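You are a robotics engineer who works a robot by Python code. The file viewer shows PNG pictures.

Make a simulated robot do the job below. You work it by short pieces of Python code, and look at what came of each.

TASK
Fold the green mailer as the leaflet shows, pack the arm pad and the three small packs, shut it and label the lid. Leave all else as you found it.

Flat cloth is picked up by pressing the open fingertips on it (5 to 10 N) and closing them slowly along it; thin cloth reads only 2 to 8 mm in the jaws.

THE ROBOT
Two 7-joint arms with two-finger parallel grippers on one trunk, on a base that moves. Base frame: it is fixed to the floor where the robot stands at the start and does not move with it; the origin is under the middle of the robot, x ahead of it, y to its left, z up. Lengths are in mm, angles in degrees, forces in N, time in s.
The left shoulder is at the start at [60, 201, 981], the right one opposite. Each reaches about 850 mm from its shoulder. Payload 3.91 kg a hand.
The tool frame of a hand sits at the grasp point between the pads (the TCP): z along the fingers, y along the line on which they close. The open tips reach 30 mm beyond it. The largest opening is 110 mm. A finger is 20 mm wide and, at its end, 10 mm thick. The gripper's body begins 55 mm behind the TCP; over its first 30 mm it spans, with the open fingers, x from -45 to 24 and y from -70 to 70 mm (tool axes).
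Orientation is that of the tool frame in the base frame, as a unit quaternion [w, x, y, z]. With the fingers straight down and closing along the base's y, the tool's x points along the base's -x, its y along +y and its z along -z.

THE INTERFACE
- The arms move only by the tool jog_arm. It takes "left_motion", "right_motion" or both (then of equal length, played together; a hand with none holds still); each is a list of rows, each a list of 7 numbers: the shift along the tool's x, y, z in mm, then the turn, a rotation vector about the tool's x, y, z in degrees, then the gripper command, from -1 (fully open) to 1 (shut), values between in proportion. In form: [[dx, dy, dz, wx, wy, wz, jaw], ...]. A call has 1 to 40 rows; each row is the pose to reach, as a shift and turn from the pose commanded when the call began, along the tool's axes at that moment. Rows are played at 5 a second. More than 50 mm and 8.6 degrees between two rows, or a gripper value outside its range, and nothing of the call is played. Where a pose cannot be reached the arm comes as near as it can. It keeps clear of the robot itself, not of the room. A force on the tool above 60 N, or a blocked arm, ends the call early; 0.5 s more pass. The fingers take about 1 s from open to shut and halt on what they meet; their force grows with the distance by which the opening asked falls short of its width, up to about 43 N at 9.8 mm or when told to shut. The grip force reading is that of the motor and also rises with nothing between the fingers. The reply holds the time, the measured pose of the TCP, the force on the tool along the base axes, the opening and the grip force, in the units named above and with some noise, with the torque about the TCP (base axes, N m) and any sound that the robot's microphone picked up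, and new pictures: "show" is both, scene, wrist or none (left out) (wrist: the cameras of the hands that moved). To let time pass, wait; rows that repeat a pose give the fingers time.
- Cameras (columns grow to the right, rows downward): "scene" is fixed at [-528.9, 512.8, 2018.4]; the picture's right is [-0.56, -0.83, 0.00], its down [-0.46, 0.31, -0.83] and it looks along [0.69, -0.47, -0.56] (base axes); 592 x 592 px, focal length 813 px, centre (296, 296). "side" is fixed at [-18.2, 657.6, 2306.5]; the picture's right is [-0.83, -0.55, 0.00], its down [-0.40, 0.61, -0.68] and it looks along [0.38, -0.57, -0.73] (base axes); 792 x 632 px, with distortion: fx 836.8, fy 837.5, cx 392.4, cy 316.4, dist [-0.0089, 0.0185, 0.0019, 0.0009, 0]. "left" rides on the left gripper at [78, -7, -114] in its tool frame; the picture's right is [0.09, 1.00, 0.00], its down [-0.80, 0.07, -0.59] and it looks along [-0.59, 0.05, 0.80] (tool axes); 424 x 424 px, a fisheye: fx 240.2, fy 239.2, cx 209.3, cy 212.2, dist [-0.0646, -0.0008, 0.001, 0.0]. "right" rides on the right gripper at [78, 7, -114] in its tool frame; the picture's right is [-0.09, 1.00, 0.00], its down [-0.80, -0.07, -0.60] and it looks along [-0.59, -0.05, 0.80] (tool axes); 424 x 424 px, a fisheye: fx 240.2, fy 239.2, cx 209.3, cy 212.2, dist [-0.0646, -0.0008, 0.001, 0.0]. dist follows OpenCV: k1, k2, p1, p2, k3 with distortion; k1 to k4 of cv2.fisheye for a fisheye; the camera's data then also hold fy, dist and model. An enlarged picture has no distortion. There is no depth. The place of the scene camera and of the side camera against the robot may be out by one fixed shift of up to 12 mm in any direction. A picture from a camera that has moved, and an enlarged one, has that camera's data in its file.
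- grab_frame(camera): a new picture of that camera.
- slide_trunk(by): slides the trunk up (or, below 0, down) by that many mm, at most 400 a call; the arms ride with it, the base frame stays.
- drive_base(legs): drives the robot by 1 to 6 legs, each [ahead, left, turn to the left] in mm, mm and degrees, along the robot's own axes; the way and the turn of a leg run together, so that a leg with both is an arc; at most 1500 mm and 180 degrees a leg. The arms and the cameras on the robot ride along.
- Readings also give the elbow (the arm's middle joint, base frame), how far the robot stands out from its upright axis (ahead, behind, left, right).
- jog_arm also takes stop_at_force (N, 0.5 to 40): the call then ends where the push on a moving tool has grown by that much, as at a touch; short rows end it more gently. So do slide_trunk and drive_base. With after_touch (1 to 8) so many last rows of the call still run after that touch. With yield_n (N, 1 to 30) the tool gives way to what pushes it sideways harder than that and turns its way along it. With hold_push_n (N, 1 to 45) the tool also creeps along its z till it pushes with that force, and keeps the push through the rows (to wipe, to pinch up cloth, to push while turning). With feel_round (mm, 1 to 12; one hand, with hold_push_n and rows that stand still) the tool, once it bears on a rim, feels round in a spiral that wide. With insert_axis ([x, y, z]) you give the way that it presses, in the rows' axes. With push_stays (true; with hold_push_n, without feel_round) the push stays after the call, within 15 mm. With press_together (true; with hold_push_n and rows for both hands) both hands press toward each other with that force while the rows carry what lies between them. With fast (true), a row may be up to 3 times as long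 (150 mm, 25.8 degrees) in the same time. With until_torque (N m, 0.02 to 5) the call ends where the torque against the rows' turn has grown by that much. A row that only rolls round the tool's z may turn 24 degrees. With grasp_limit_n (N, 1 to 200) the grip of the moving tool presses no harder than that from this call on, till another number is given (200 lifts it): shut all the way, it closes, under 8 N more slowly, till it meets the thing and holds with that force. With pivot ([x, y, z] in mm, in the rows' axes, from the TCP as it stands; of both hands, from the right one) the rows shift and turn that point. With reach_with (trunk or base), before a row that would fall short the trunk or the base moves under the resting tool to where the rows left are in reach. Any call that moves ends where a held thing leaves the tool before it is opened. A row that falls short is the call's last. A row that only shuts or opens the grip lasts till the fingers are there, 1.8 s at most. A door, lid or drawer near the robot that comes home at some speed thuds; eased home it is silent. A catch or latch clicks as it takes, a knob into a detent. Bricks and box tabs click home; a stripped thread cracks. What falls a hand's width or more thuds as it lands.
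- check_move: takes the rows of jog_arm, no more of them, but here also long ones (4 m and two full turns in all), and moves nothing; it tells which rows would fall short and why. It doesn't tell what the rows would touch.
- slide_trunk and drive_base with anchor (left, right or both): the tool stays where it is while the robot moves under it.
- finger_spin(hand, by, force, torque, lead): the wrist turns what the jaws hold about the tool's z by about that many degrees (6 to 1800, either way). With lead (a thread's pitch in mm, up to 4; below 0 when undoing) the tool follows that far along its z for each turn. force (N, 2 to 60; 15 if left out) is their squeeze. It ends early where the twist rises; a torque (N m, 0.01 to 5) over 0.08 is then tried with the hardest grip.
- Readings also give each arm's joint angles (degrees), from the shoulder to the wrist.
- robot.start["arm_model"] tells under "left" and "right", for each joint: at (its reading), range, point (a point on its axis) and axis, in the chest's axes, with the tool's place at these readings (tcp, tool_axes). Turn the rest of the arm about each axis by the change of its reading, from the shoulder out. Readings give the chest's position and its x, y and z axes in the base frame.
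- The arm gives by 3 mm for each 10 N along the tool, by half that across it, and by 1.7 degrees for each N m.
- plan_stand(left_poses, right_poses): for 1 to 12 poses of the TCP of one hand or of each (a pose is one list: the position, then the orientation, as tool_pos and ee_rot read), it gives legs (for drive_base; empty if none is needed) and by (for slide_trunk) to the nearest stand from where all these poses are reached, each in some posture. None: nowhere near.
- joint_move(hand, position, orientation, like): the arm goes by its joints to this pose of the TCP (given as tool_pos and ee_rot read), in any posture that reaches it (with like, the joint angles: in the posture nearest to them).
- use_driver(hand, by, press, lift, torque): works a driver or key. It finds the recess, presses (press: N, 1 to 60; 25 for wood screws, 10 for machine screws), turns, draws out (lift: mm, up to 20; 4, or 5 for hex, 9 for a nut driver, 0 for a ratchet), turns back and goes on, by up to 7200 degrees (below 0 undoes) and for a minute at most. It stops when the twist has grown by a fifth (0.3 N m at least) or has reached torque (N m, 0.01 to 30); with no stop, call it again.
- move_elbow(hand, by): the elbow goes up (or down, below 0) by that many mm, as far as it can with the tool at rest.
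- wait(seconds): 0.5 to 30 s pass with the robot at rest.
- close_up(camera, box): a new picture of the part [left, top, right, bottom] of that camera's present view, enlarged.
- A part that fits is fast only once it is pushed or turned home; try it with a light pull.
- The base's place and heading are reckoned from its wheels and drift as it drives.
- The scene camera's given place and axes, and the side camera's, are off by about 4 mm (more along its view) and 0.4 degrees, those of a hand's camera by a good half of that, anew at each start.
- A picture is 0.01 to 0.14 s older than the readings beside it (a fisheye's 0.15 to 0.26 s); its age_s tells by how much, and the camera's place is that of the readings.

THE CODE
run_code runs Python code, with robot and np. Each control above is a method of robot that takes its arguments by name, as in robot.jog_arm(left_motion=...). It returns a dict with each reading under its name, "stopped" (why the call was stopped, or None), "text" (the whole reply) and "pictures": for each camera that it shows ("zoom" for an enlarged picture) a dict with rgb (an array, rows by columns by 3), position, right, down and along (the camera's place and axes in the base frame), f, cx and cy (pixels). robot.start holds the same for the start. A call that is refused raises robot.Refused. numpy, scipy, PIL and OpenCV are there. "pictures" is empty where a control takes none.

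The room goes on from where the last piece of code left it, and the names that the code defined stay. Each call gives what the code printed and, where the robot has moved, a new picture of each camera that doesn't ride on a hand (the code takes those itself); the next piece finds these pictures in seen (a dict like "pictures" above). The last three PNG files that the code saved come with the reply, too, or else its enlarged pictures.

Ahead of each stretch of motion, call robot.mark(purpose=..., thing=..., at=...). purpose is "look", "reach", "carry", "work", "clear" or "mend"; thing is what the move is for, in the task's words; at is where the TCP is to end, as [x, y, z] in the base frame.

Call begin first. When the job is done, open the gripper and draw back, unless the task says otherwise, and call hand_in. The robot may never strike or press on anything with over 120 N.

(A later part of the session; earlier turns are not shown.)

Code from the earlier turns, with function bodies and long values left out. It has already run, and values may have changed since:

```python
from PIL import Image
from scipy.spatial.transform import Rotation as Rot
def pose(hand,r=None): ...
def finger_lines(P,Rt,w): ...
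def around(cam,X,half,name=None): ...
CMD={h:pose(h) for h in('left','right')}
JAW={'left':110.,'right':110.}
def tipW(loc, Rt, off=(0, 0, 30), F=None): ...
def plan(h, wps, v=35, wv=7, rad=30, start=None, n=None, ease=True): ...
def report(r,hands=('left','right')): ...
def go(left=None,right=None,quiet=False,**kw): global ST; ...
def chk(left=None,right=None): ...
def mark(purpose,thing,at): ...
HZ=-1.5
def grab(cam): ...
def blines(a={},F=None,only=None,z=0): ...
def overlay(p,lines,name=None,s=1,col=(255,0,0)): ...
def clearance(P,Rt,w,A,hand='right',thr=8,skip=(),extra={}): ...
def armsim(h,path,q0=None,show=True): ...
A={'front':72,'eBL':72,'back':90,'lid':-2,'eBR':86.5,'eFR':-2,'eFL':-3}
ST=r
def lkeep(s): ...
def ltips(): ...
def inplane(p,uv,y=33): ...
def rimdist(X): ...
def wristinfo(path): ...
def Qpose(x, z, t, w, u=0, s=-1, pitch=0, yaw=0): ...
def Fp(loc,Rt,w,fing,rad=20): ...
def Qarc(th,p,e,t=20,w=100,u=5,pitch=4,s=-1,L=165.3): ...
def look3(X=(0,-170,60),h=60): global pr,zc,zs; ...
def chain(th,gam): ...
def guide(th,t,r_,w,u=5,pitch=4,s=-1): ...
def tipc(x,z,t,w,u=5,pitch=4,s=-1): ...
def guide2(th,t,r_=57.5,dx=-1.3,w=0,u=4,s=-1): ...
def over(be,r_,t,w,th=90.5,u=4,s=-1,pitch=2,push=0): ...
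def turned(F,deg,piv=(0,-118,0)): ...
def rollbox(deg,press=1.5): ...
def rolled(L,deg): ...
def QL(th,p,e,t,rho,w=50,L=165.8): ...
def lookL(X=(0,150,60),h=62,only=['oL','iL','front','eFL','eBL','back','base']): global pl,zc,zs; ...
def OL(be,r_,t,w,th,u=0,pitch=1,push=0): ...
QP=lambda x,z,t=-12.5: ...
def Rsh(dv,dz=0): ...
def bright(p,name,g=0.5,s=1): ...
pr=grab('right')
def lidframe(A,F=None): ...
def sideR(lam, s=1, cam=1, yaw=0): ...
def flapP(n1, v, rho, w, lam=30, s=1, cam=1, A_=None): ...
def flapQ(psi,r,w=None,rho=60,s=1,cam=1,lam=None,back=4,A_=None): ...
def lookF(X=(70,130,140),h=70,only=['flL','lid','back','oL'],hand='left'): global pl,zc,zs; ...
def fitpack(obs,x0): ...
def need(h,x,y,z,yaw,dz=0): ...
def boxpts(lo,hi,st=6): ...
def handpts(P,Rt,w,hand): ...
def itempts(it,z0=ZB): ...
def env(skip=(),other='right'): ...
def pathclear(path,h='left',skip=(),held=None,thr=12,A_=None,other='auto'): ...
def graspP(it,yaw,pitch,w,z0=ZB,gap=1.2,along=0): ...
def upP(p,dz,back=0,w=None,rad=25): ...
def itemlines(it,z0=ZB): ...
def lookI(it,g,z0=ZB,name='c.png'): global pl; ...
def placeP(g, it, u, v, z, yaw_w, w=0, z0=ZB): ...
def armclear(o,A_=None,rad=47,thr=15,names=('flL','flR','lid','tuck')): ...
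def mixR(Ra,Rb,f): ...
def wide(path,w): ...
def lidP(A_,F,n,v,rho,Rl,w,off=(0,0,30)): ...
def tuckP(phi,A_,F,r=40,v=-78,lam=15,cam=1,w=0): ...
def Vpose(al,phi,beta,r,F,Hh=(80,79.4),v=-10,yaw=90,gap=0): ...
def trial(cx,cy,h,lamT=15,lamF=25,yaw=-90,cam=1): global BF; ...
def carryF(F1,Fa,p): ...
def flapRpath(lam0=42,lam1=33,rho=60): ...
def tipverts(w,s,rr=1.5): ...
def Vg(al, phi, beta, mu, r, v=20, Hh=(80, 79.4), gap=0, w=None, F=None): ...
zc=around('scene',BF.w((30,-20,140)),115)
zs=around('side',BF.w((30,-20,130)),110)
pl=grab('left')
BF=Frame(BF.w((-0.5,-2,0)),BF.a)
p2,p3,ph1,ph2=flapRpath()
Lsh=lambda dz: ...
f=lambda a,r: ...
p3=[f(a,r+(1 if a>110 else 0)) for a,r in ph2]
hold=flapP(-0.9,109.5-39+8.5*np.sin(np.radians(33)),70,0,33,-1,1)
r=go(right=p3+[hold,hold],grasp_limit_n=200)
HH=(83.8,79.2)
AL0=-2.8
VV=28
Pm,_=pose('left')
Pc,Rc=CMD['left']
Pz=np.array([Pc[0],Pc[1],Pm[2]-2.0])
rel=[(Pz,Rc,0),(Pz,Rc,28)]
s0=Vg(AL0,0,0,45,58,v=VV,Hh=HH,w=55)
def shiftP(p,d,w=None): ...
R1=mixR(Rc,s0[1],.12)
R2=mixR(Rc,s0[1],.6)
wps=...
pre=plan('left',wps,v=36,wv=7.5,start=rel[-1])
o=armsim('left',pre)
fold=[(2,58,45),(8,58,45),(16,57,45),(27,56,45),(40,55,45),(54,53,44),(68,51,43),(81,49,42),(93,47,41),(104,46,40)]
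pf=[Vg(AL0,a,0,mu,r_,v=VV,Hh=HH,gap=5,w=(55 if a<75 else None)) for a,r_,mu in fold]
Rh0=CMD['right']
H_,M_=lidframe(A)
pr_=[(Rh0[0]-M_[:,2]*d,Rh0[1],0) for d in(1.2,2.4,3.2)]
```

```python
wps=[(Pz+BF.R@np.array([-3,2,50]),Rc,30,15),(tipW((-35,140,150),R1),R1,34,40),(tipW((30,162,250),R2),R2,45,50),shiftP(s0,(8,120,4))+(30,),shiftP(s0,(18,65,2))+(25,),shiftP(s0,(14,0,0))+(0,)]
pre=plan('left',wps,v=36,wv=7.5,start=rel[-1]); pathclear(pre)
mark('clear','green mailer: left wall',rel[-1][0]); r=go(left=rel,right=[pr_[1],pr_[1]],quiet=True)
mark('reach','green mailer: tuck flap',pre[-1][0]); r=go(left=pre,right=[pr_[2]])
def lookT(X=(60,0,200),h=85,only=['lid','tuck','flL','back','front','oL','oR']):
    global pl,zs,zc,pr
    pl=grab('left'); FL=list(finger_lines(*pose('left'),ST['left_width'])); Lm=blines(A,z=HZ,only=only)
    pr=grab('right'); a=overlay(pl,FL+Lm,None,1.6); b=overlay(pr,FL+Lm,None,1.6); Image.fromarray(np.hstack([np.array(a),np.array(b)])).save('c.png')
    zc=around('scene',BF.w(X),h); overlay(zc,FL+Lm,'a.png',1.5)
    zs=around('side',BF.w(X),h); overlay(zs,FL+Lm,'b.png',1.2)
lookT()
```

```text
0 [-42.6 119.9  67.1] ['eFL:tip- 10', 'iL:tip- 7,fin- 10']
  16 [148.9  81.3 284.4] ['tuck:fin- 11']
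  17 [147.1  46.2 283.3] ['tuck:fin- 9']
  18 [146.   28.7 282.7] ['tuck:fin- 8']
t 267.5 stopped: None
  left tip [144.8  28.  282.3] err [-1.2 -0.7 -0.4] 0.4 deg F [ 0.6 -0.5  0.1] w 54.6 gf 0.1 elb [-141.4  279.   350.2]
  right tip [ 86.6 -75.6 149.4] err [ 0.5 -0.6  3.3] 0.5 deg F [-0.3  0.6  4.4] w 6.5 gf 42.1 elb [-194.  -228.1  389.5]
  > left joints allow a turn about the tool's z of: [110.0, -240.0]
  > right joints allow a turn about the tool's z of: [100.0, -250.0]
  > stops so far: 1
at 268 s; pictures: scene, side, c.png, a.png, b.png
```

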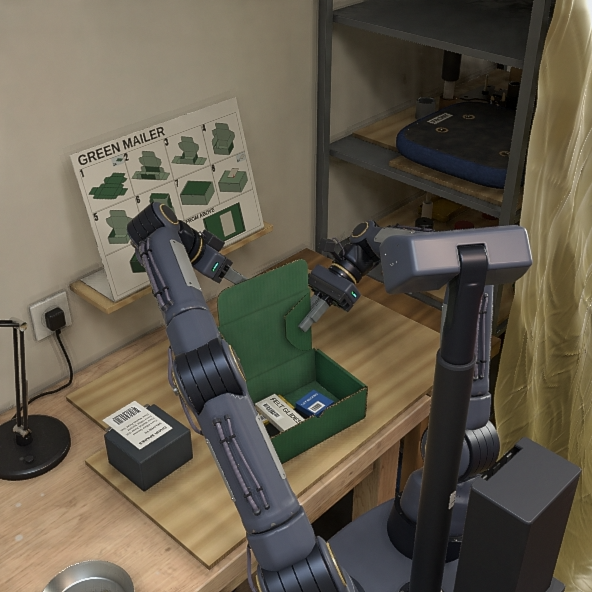

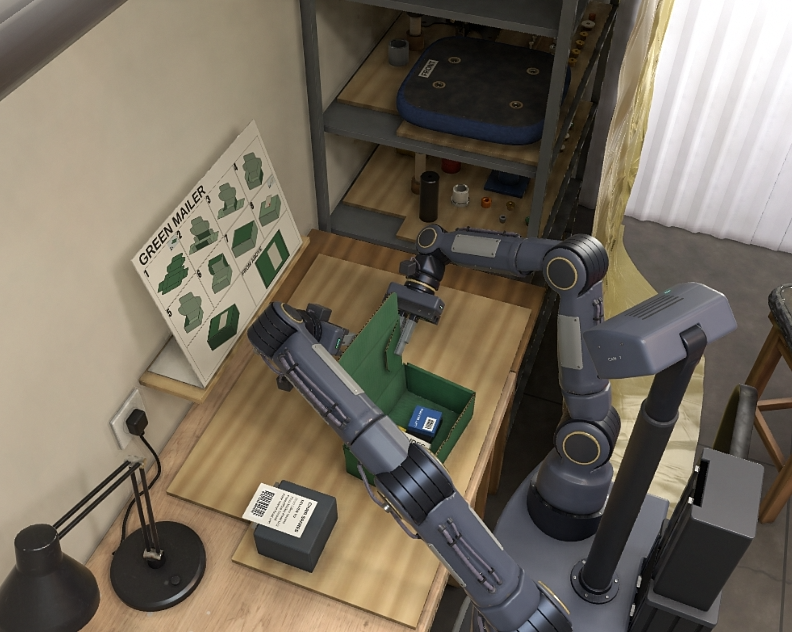

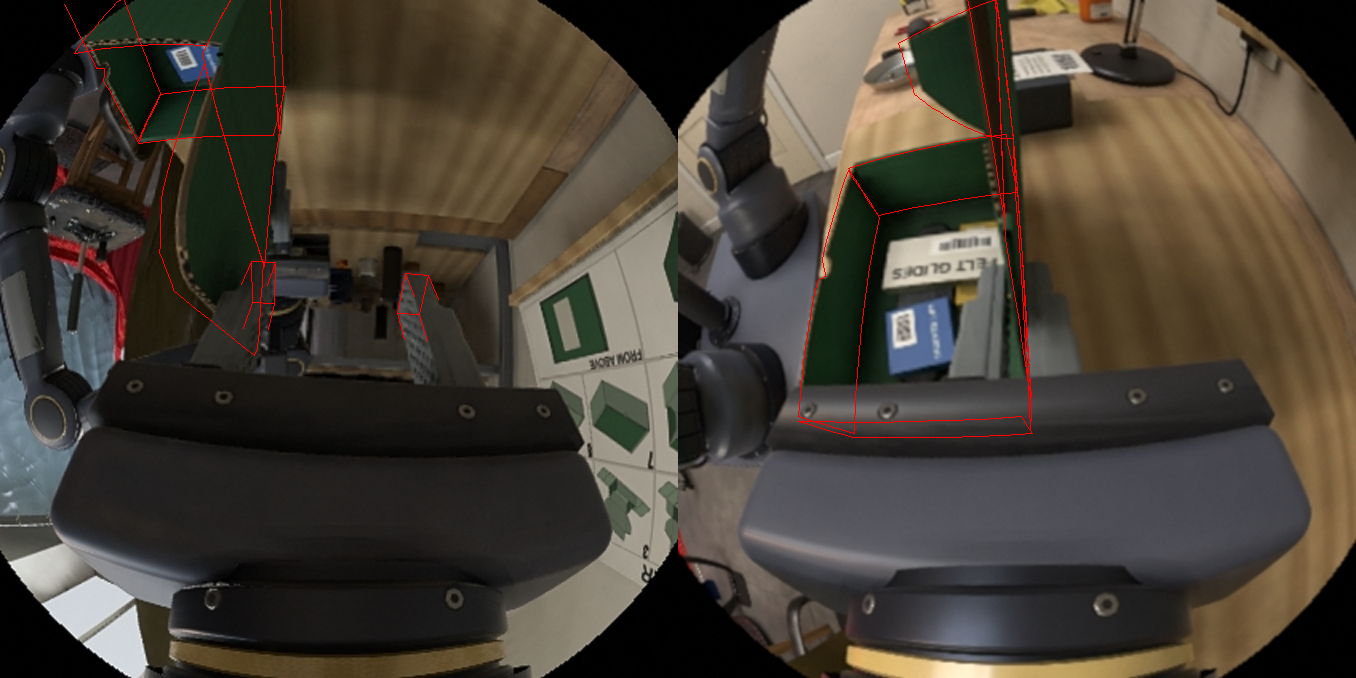

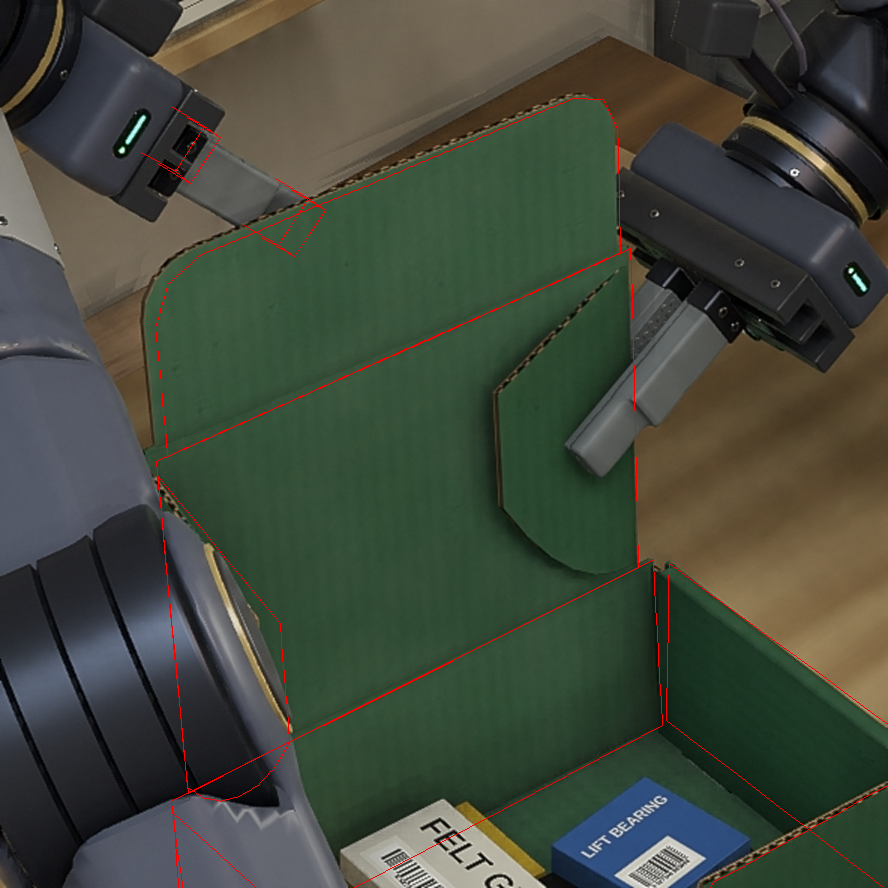

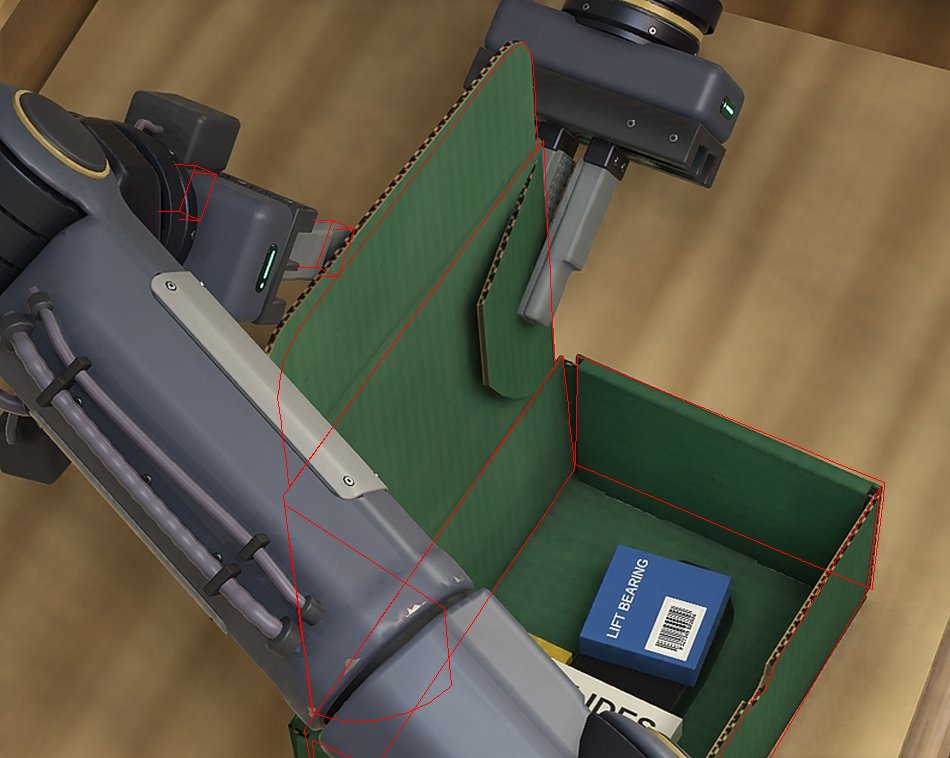

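```python
BF=turned(BF,-1.7,(85,-100,0))
fold=[(-3,58,45),(3,58,45),(9,58,45),(17,57,45),(28,56,45),(41,55,45),(54,53,44),(68,51,43),(81,49,42),(93,47,41),(103,46,40)]
pf=[Vg(AL0,a,0,mu,r_,v=VV,Hh=HH,gap=5,w=(55 if a<75 else None)) for a,r_,mu in fold]
print(BF.l(CMD['left'][0]),BF.l(pf[0][0]))
Rh0=CMD['right']; pr_=[(Rh0[0]-M_[:,2]*1.5,Rh0[1],0)]
mark('work','green mailer: tuck flap',pf[-1][0])
r=go(left=pf[:6],right=pr_)
A.update(tuck=41); lookT()
```

```text
[141.5  51.6 303.9] [135.1  51.4 302. ]
t 269.1 stopped: None
  left tip [ 94.7  22.  280. ] err [0.3 1.1 2.3] 0.6 deg F [3.3 1.3 5.2] w 54.4 gf 0.1 elb [-194.5  287.   381.7]
  right tip [ 83.9 -74.5 150.2] err [-1.1  0.4  5.6] 1.1 deg F [-5.8 -1.   9.5] w 6.5 gf 41.8 elb [-191.7 -237.3  385.7]
  > left joints allow a turn about the tool's z of: [110.0, -250.0]
  > right joints allow a turn about the tool's z of: [100.0, -250.0]
  > stops so far: 1
at 269 s; pictures: scene, side, c.png, a.png, b.png
```

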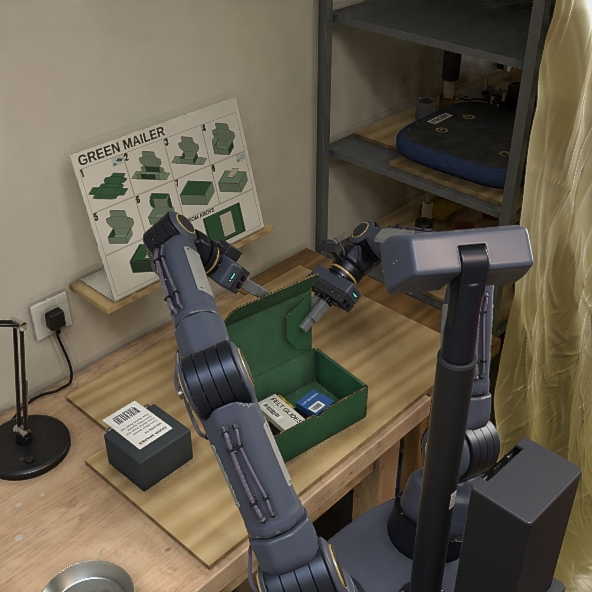

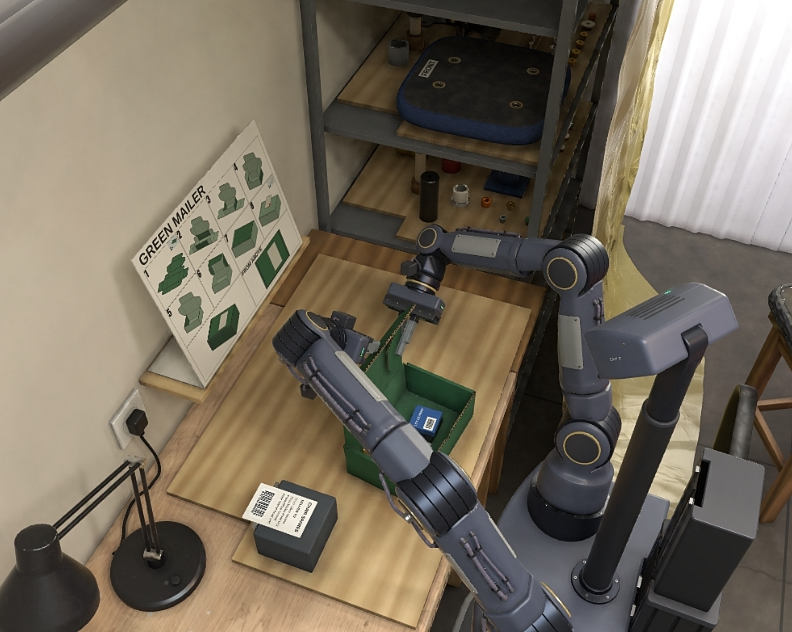

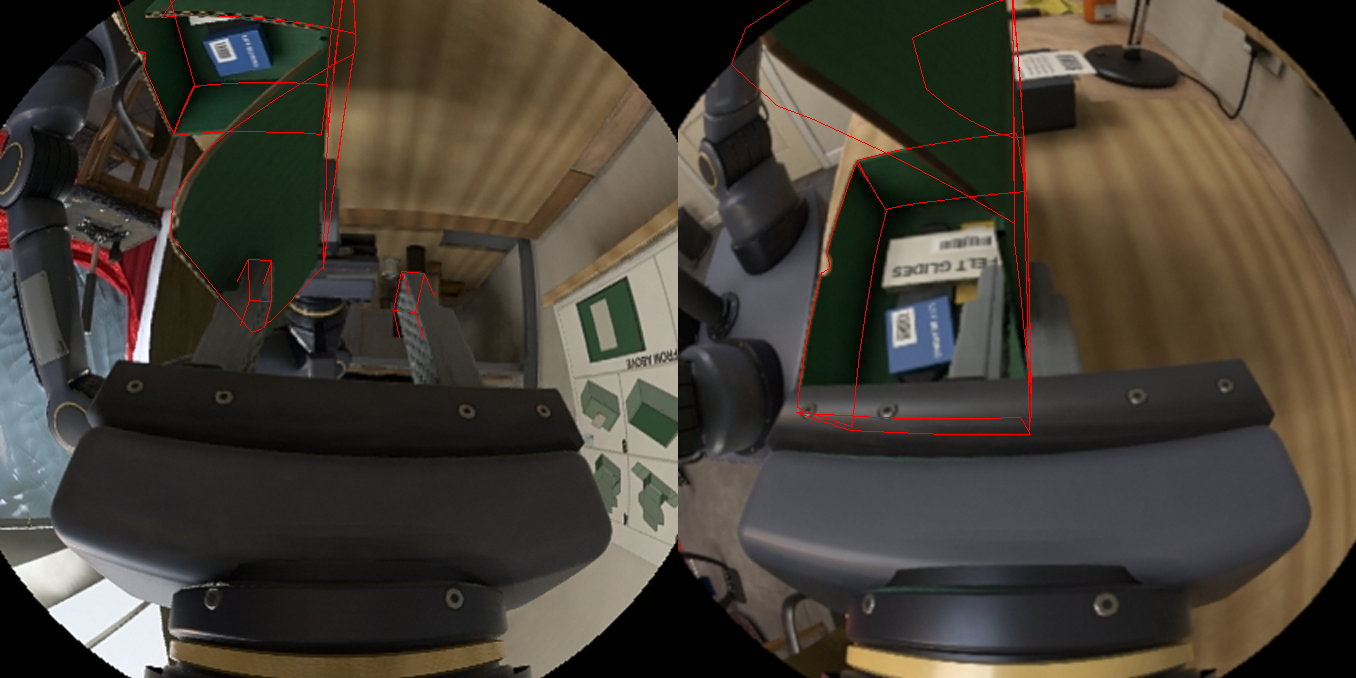

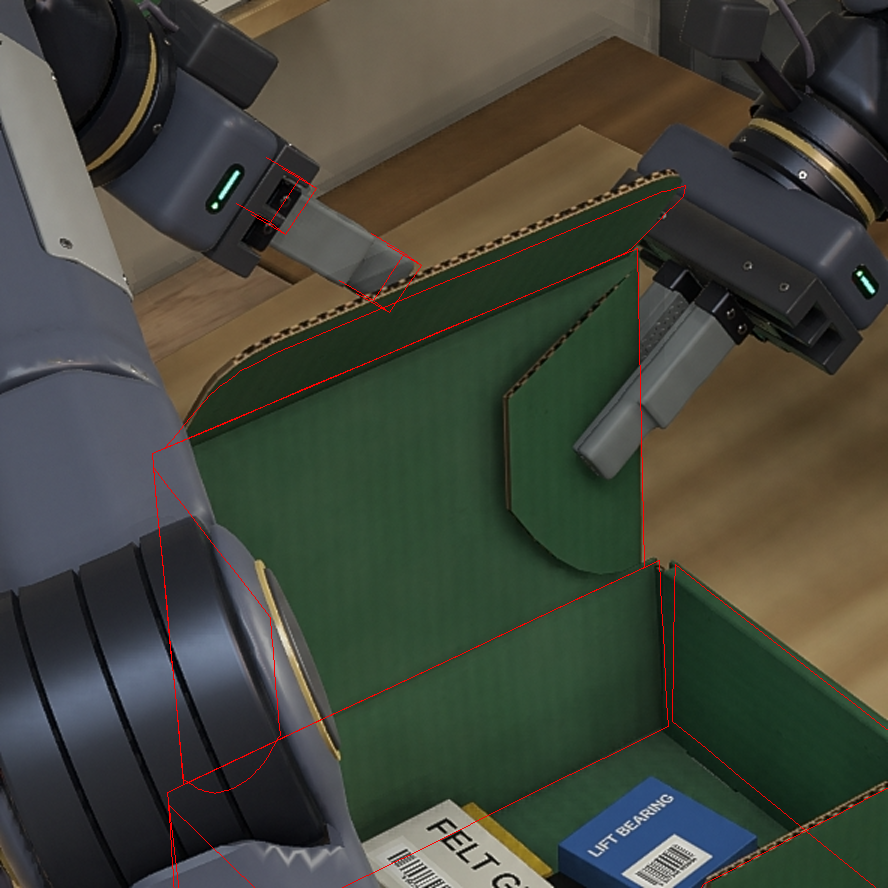

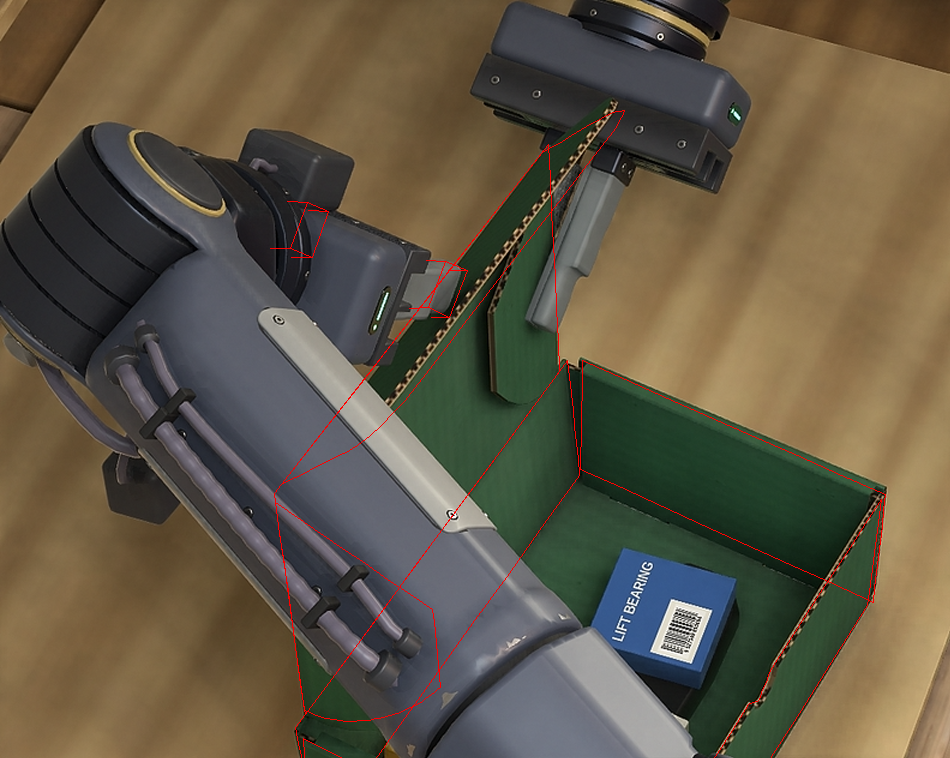

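```python
pf2=[Vg(AL0,a,0,mu,r_,v=VV,Hh=HH,gap=3,w=(55 if a<75 else None)) for a,r_,mu in [(53,54,44),(66,53,43),(78,52,42),(89,51,41),(99,50,40),(107,50,40)]]
mark('work','green mailer: tuck flap',pf2[-1][0])
r=go(left=pf2); report(r,('right',))
A.update(tuck=105); lookT()
```

```text
t 270.7 stopped: None
  left tip [ 68.4  19.4 225.2] err [-0.9 -1.1  2.3] 0.7 deg F [0.3 0.1 4.6] w 51.3 gf 0.1 elb [-219.2  293.8  390.7]
  > left joints allow a turn about the tool's z of: [110.0, -260.0]
  > stops so far: 1
t 270.7 stopped: None
  right tip [ 85.  -75.3 149.3] err [-0.2 -0.3  4.7] 0.8 deg F [-2.8 -1.3  9.4] w 6.5 gf 41.8 elb [-192.1 -236.6  389.3]
  > left joints allow a turn about the tool's z of: [110.0, -260.0]
  > stops so far: 1
at 271 s; pictures: scene, side, c.png, a.png, b.png
```

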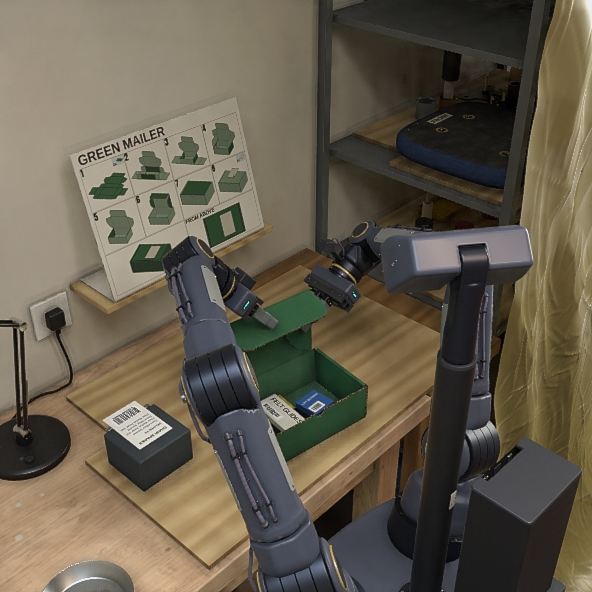

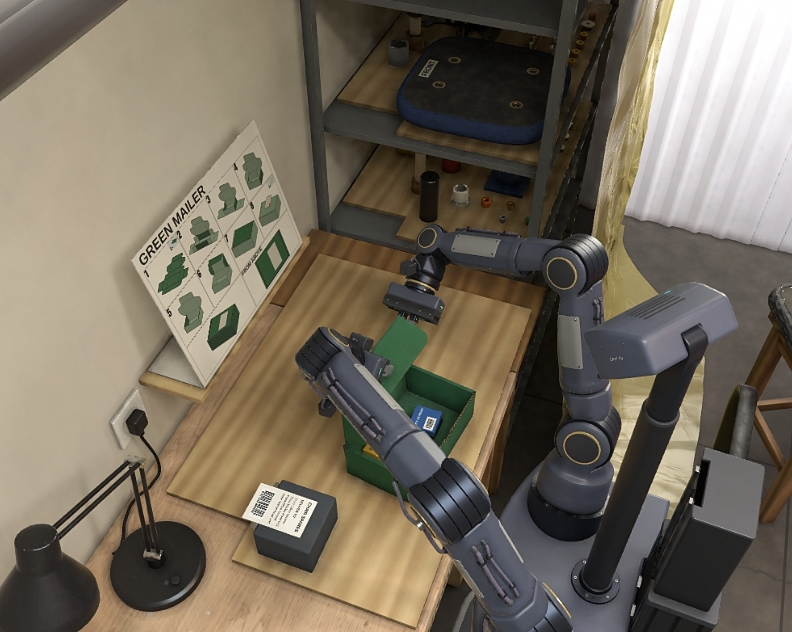

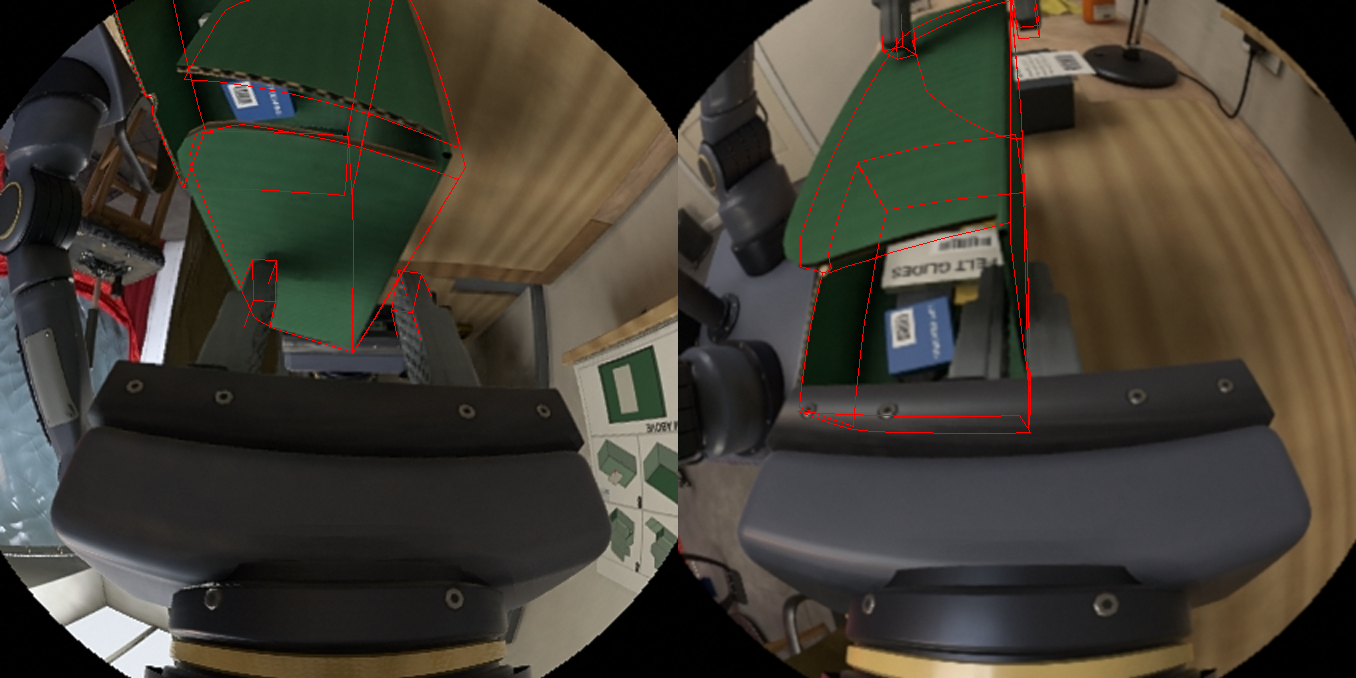

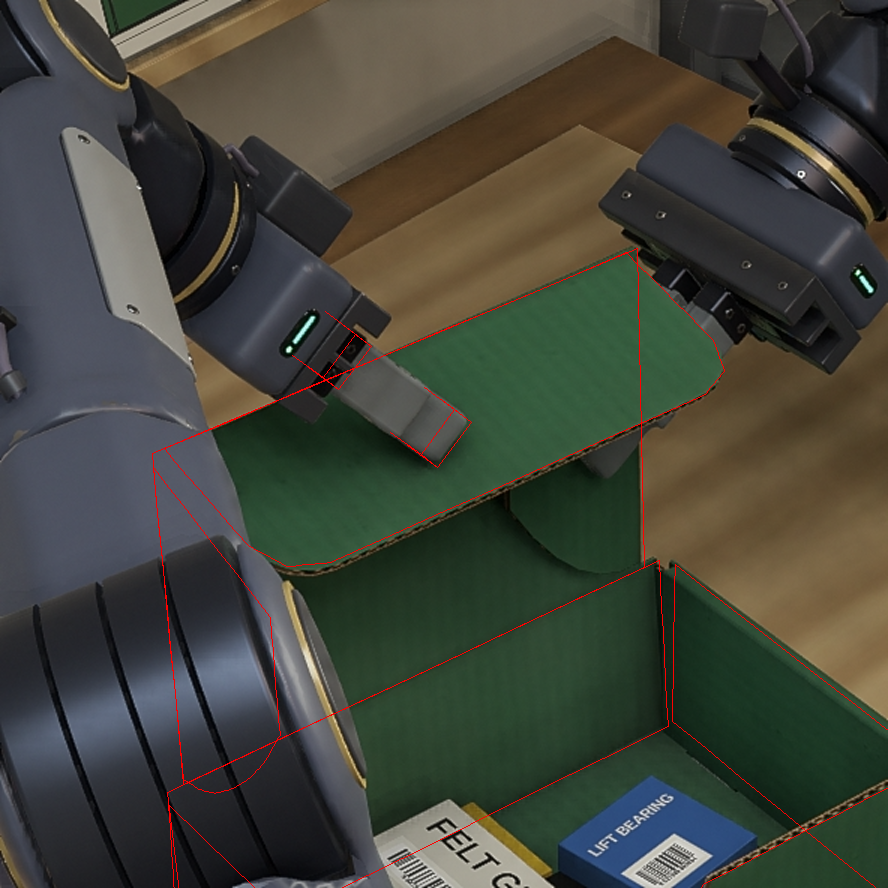

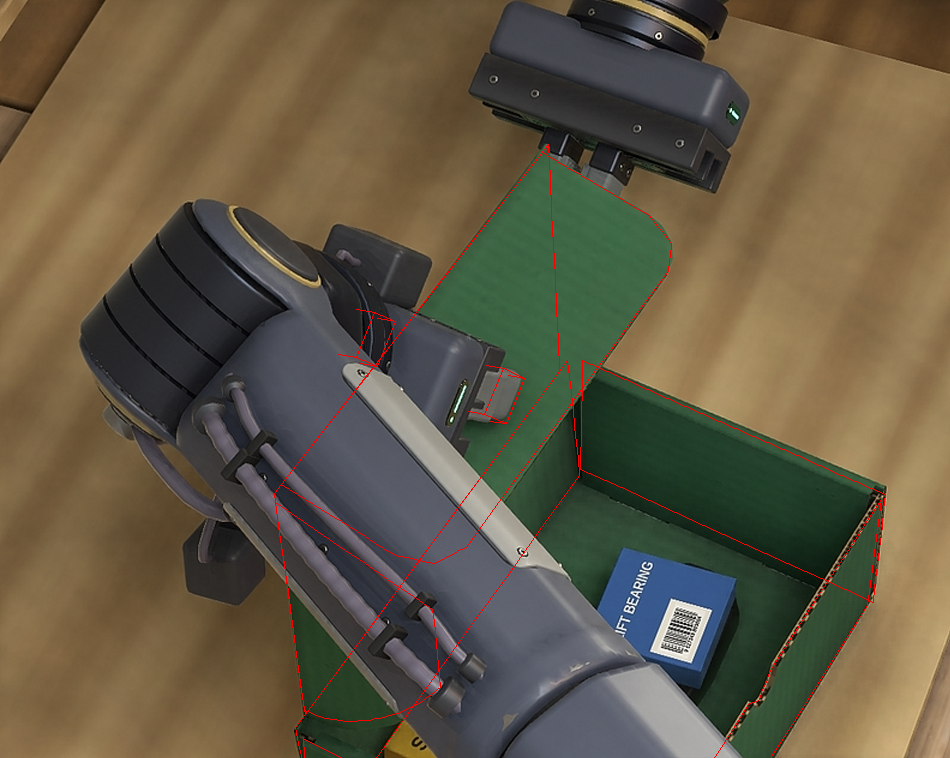

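```python
from scipy.optimize import brentq
def Vw(al,phi,beta,mu,w,gap=0,v=None,Hh=None):
    v=VV if v is None else v; Hh=Hh or HH
    r_=brentq(lambda x:Vg(al,phi,beta,mu,x,v=v,Hh=Hh,gap=gap)[2]-w,15,74); p=Vg(al,phi,beta,mu,r_,v=v,Hh=Hh,gap=gap); return (p[0],p[1],w),r_
def rotH(p,d,Hh=None):
    Hh=Hh or HH; c=BF.w((Hh[0],0,Hh[1])); Q=Rot.from_rotvec(-BF.R[:,1]*np.radians(d)).as_matrix(); return (c+Q@(p[0]-c),Q@p[1],p[2])
Rh0=(*CMD['right'],0); W=JAW['left']; print(W)
als=[-1,2,6,11,16,21,26,30,33]
pR=[rotH(Rh0,a-AL0) for a in als]; pL=[]
for a in als:
    p,r_=Vw(a,107,max(0,(a-10)*0.35),40-(a+3)*0.12,W,gap=np.interp(a,[-3,10],[3,1.5])); pL.append(p)
    A2=dict(A,lid=2.5+a-AL0,tuck=107); print(a,'r %.0f'%r_,clearance(*p,A2,'left',thr=8))
A2=dict(A,lid=2.5+33-AL0,tuck=107)
relR=[flapQ(a,r_,rho=72,s=-1,cam=1,lam=33,back=b,A_=A2) for a,r_,b in[(166,39,5),(150,40,6),(132,41,6),(114,42,6),(98,43,6)]]+[flapP(-43,130,78,50,33,-1,1,A2),flapP(-43,158,92,50,33,-1,1,A2)]
for a,p in zip((166,150,132,114,98,88,88),relR): print(a,BF.l(p[0]+30*p[1][:,2]),clearance(*p,dict(A2,flR=a),'right',thr=12))
o=armsim('right',pR+relR); print([int(x[2]) for x in o]); armclear(armsim('left',pL),A2)
c=chk(left=pL,right=pR+relR)
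```

```text
52.15413652265787
-1 r 50 ['lid:tip+ 3,fin+ 4', 'tuck:tip- 0,tip+ 3,fin+ 4']
2 r 51 ['lid:tip+ 3,fin+ 3', 'tuck:tip- 0,tip+ 3,fin+ 3']
6 r 51 ['lid:tip+ 2,fin+ 4', 'tuck:tip- 0,tip+ 4,fin+ 4']
11 r 50 ['lid:tip+ 2,fin+ 5', 'tuck:tip- 0,tip+ 6,fin+ 6']
16 r 49 ['lid:tip+ 2,fin+ 5', 'tuck:tip- 1,fin+ 7,tip+ 7']
21 r 49 ['lid:tip+ 2,fin+ 6', 'tuck:tip- 0']
26 r 47 ['lid:tip+ 2,fin+ 7', 'tuck:tip- -0']
30 r 47 ['lid:tip+ 1', 'tuck:tip- 0']
33 r 46 ['lid:tip+ 2', 'tuck:tip- 0']
166 [ 42.1 -76.6 138. ] ['lid:fin+ 4,tip+ 4,tip- 9', 'flR:tip- 0,fin+ 4,fin- 5']
150 [ 38.2 -80.2 135.4] ['lid:fin+ 5,tip+ 5', 'flR:tip- 0,fin+ 5,tip+ 7']
132 [ 33.9 -87.7 132.6] ['lid:fin+ 5,tip+ 5', 'flR:tip- -0,fin+ 5,tip+ 5']
114 [ 30.8 -98.3 130.6] ['lid:tip+ 5,fin+ 5', 'flR:tip- 0,tip+ 5,fin+ 5']
98 [  29.5 -109.5  129.8] ['lid:tip+ 5', 'flR:tip- -0,tip+ 5']
88 [  26.2 -130.   134.8] ['flR:tip- 12']
88 [  18.6 -158.   146.5] []
max err 0.0 tarp axis dist min 80 end q [ 11.4  -1.7 -25.8 109.3  45.7  79.3  25.1] elbow [-304.2 -252.3  404.6]
[141, 139, 136, 132, 130, 128, 126, 125, 125, 123, 122, 118, 113, 108, 97, 80]
max err 0.0 tarp axis dist min 469 end q [-38.3  17.5  -2.3  93.   14.7  58.9 -70.8] elbow [-290.5  322.8  410.8]
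16 rows: every row is in reach
at 271 s; pictures: scene, side
```

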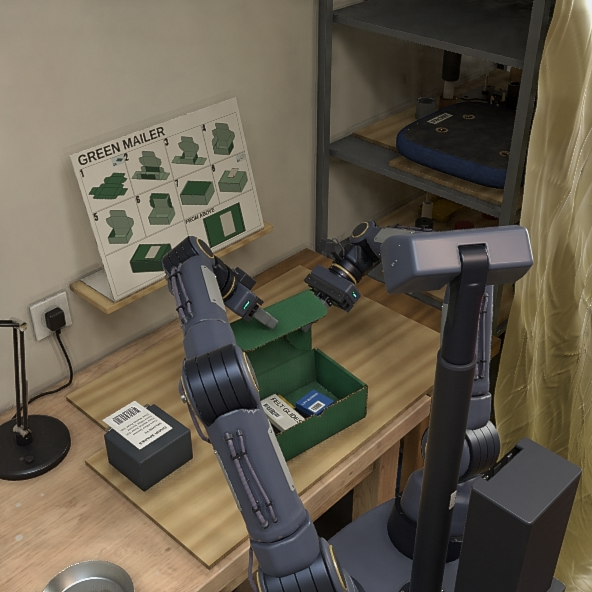

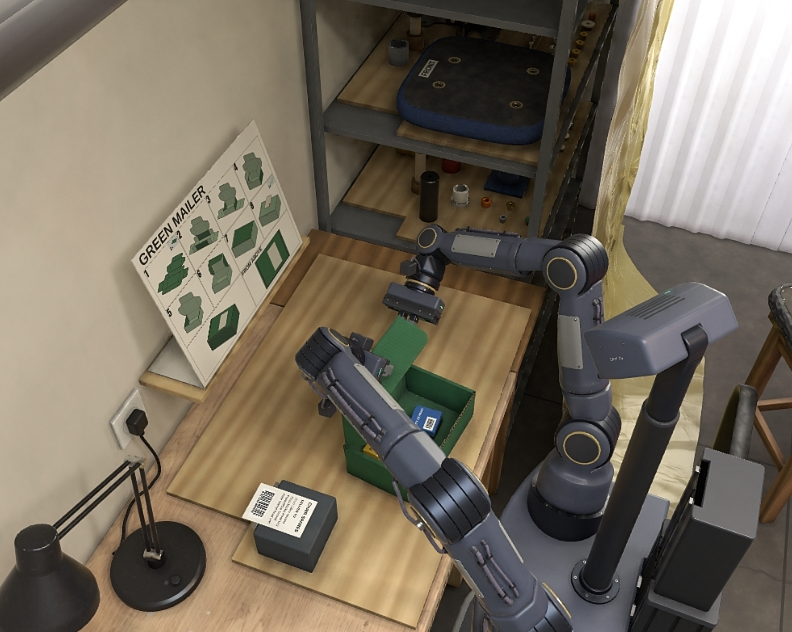

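```python
mark('work','green mailer: lid',pL[-1][0])
r=go(left=pL,right=pR)
A.update(lid=A2['lid'],tuck=105); lookT((20,0,150),85)
```

```text
t 272.9 stopped: None
  left tip [ -3.7  20.2 177.8] err [-0.8 -0.  -0.4] 0.5 deg F [ 0.6 -0.9  4.2] w 52.0 gf 2.1 elb [-290.7  322.1  411.1]
  right tip [ 45.4 -75.1 136.2] err [-1.4 -0.2  3.1] 0.5 deg F [-5.2 -0.3  6. ] w 6.5 gf 41.4 elb [-287.9 -253.9  403.9]
  > left joints allow a turn about the tool's z of: [110.0, -280.0]
  > right joints allow a turn about the tool's z of: [140.0, -200.0]
  > stops so far: 1
at 273 s; pictures: scene, side, c.png, a.png, b.png
```

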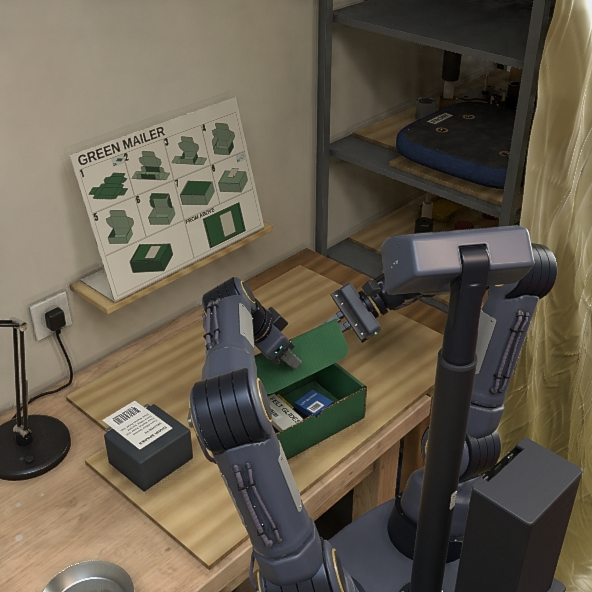

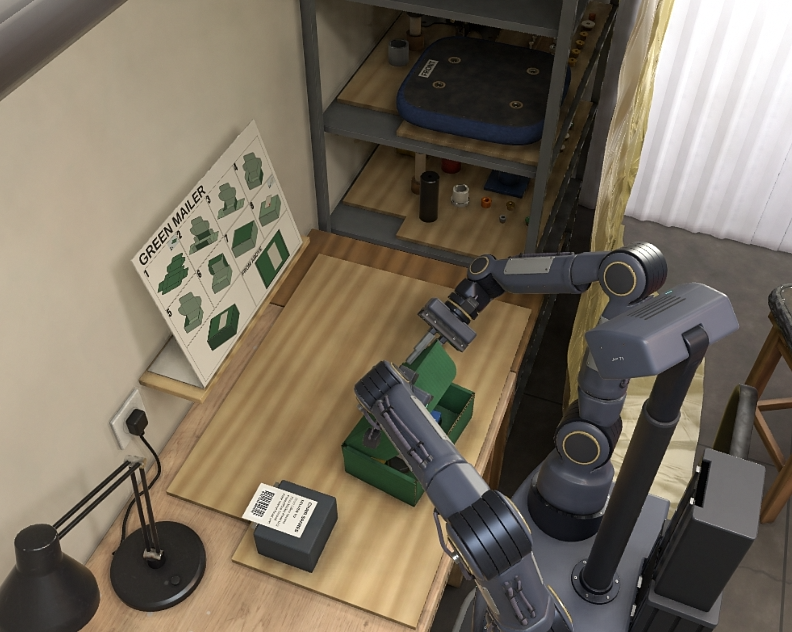

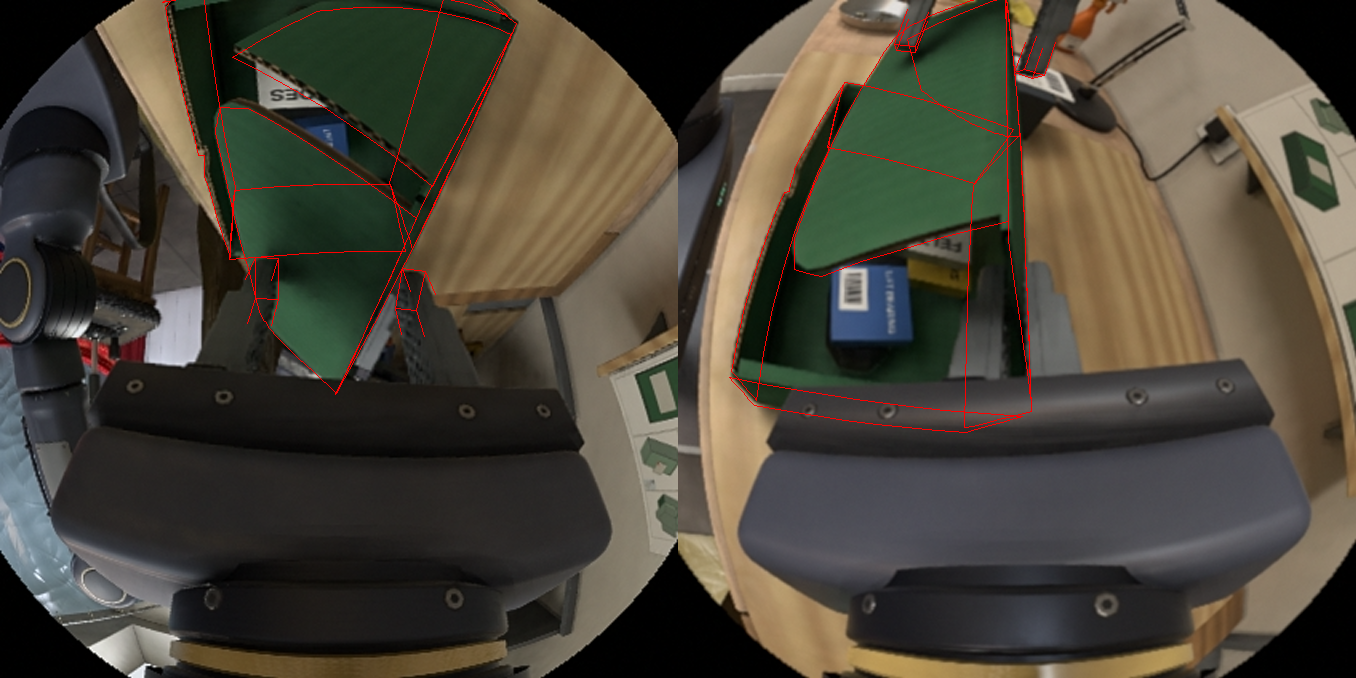

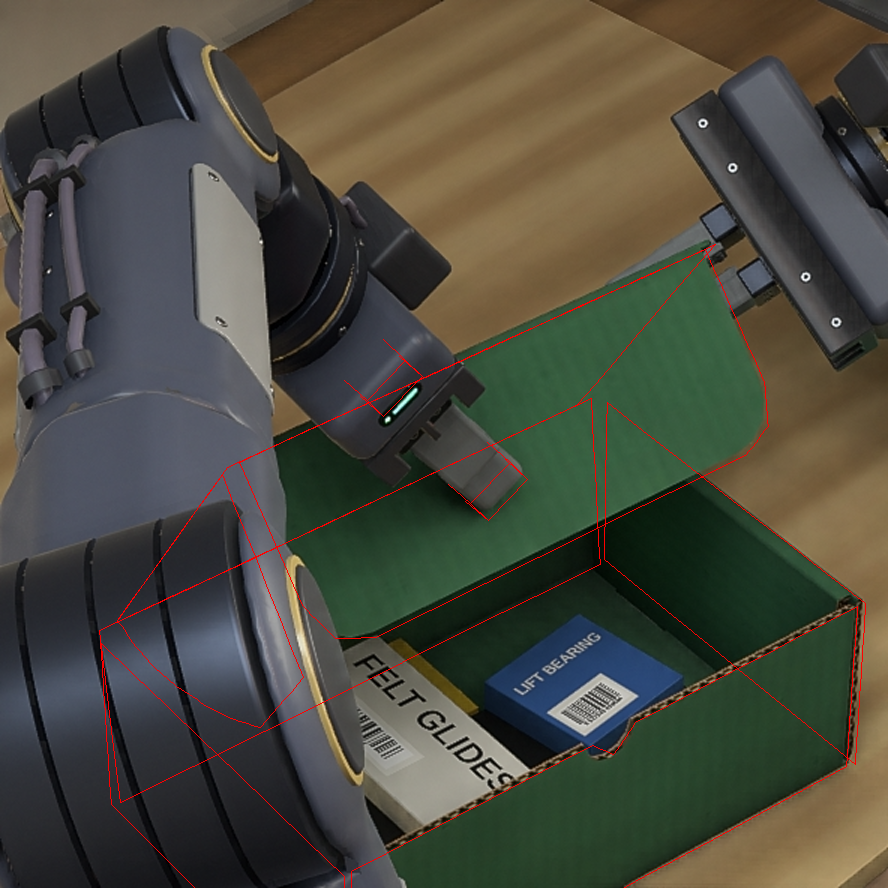

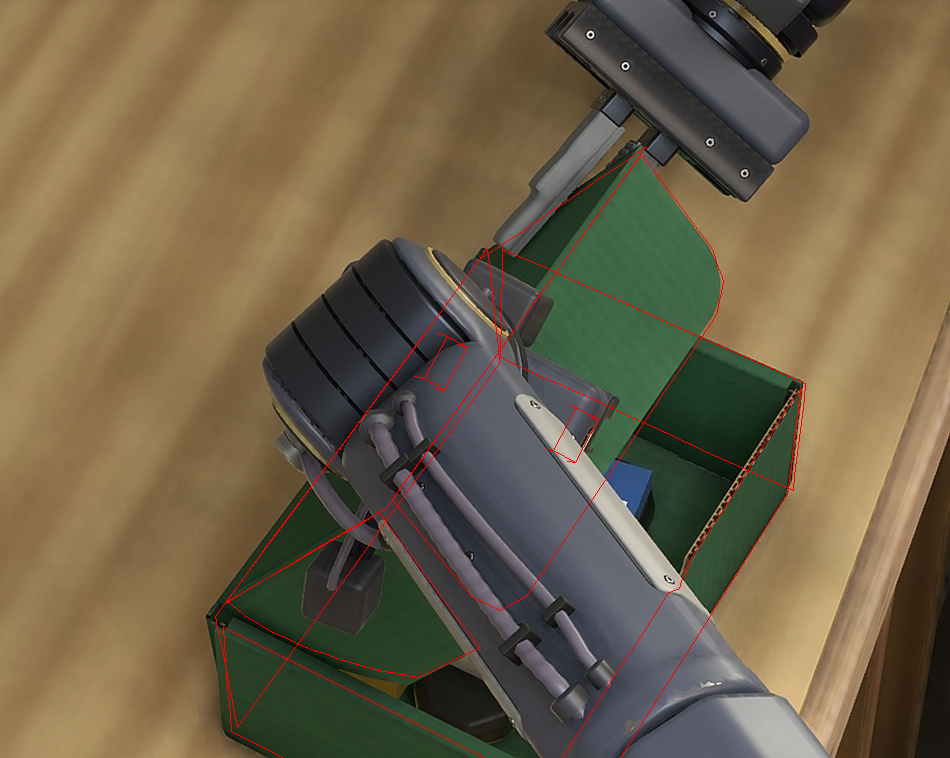

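```python
relR=relR[:5]+[flapP(-42,128,77,50,33,-1,1,A2),shiftP(flapP(-42,146,84,50,33,-1,1,A2),(12,0,4))]
mark('clear','green mailer: right lid flap',relR[-1][0])
r=go(right=relR); report(r,('left',))
A.update(flR=90); lookT((20,0,130),85,['lid','tuck','flL','flR','back','front','oL','oR'])
```

```text
t 274.7 stopped: None
  right tip [  36.5 -146.1  144.3] err [ 0.9 -0.1 -0. ] 0.4 deg F [-0.  -0.1  0. ] w 50.7 gf 0.0 elb [-293.  -254.7  401.9]
  > right joints allow a turn about the tool's z of: [140.0, -190.0]
  > stops so far: 1
t 274.7 stopped: None
  left tip [ -3.3  20.1 177.2] err [-0.4 -0.2 -0.9] 0.3 deg F [-1.6  0.7  3.9] w 51.9 gf 2.2 elb [-290.1  325.6  410.2]
  > right joints allow a turn about the tool's z of: [140.0, -190.0]
  > stops so far: 1
at 275 s; pictures: scene, side, c.png, a.png, b.png
```

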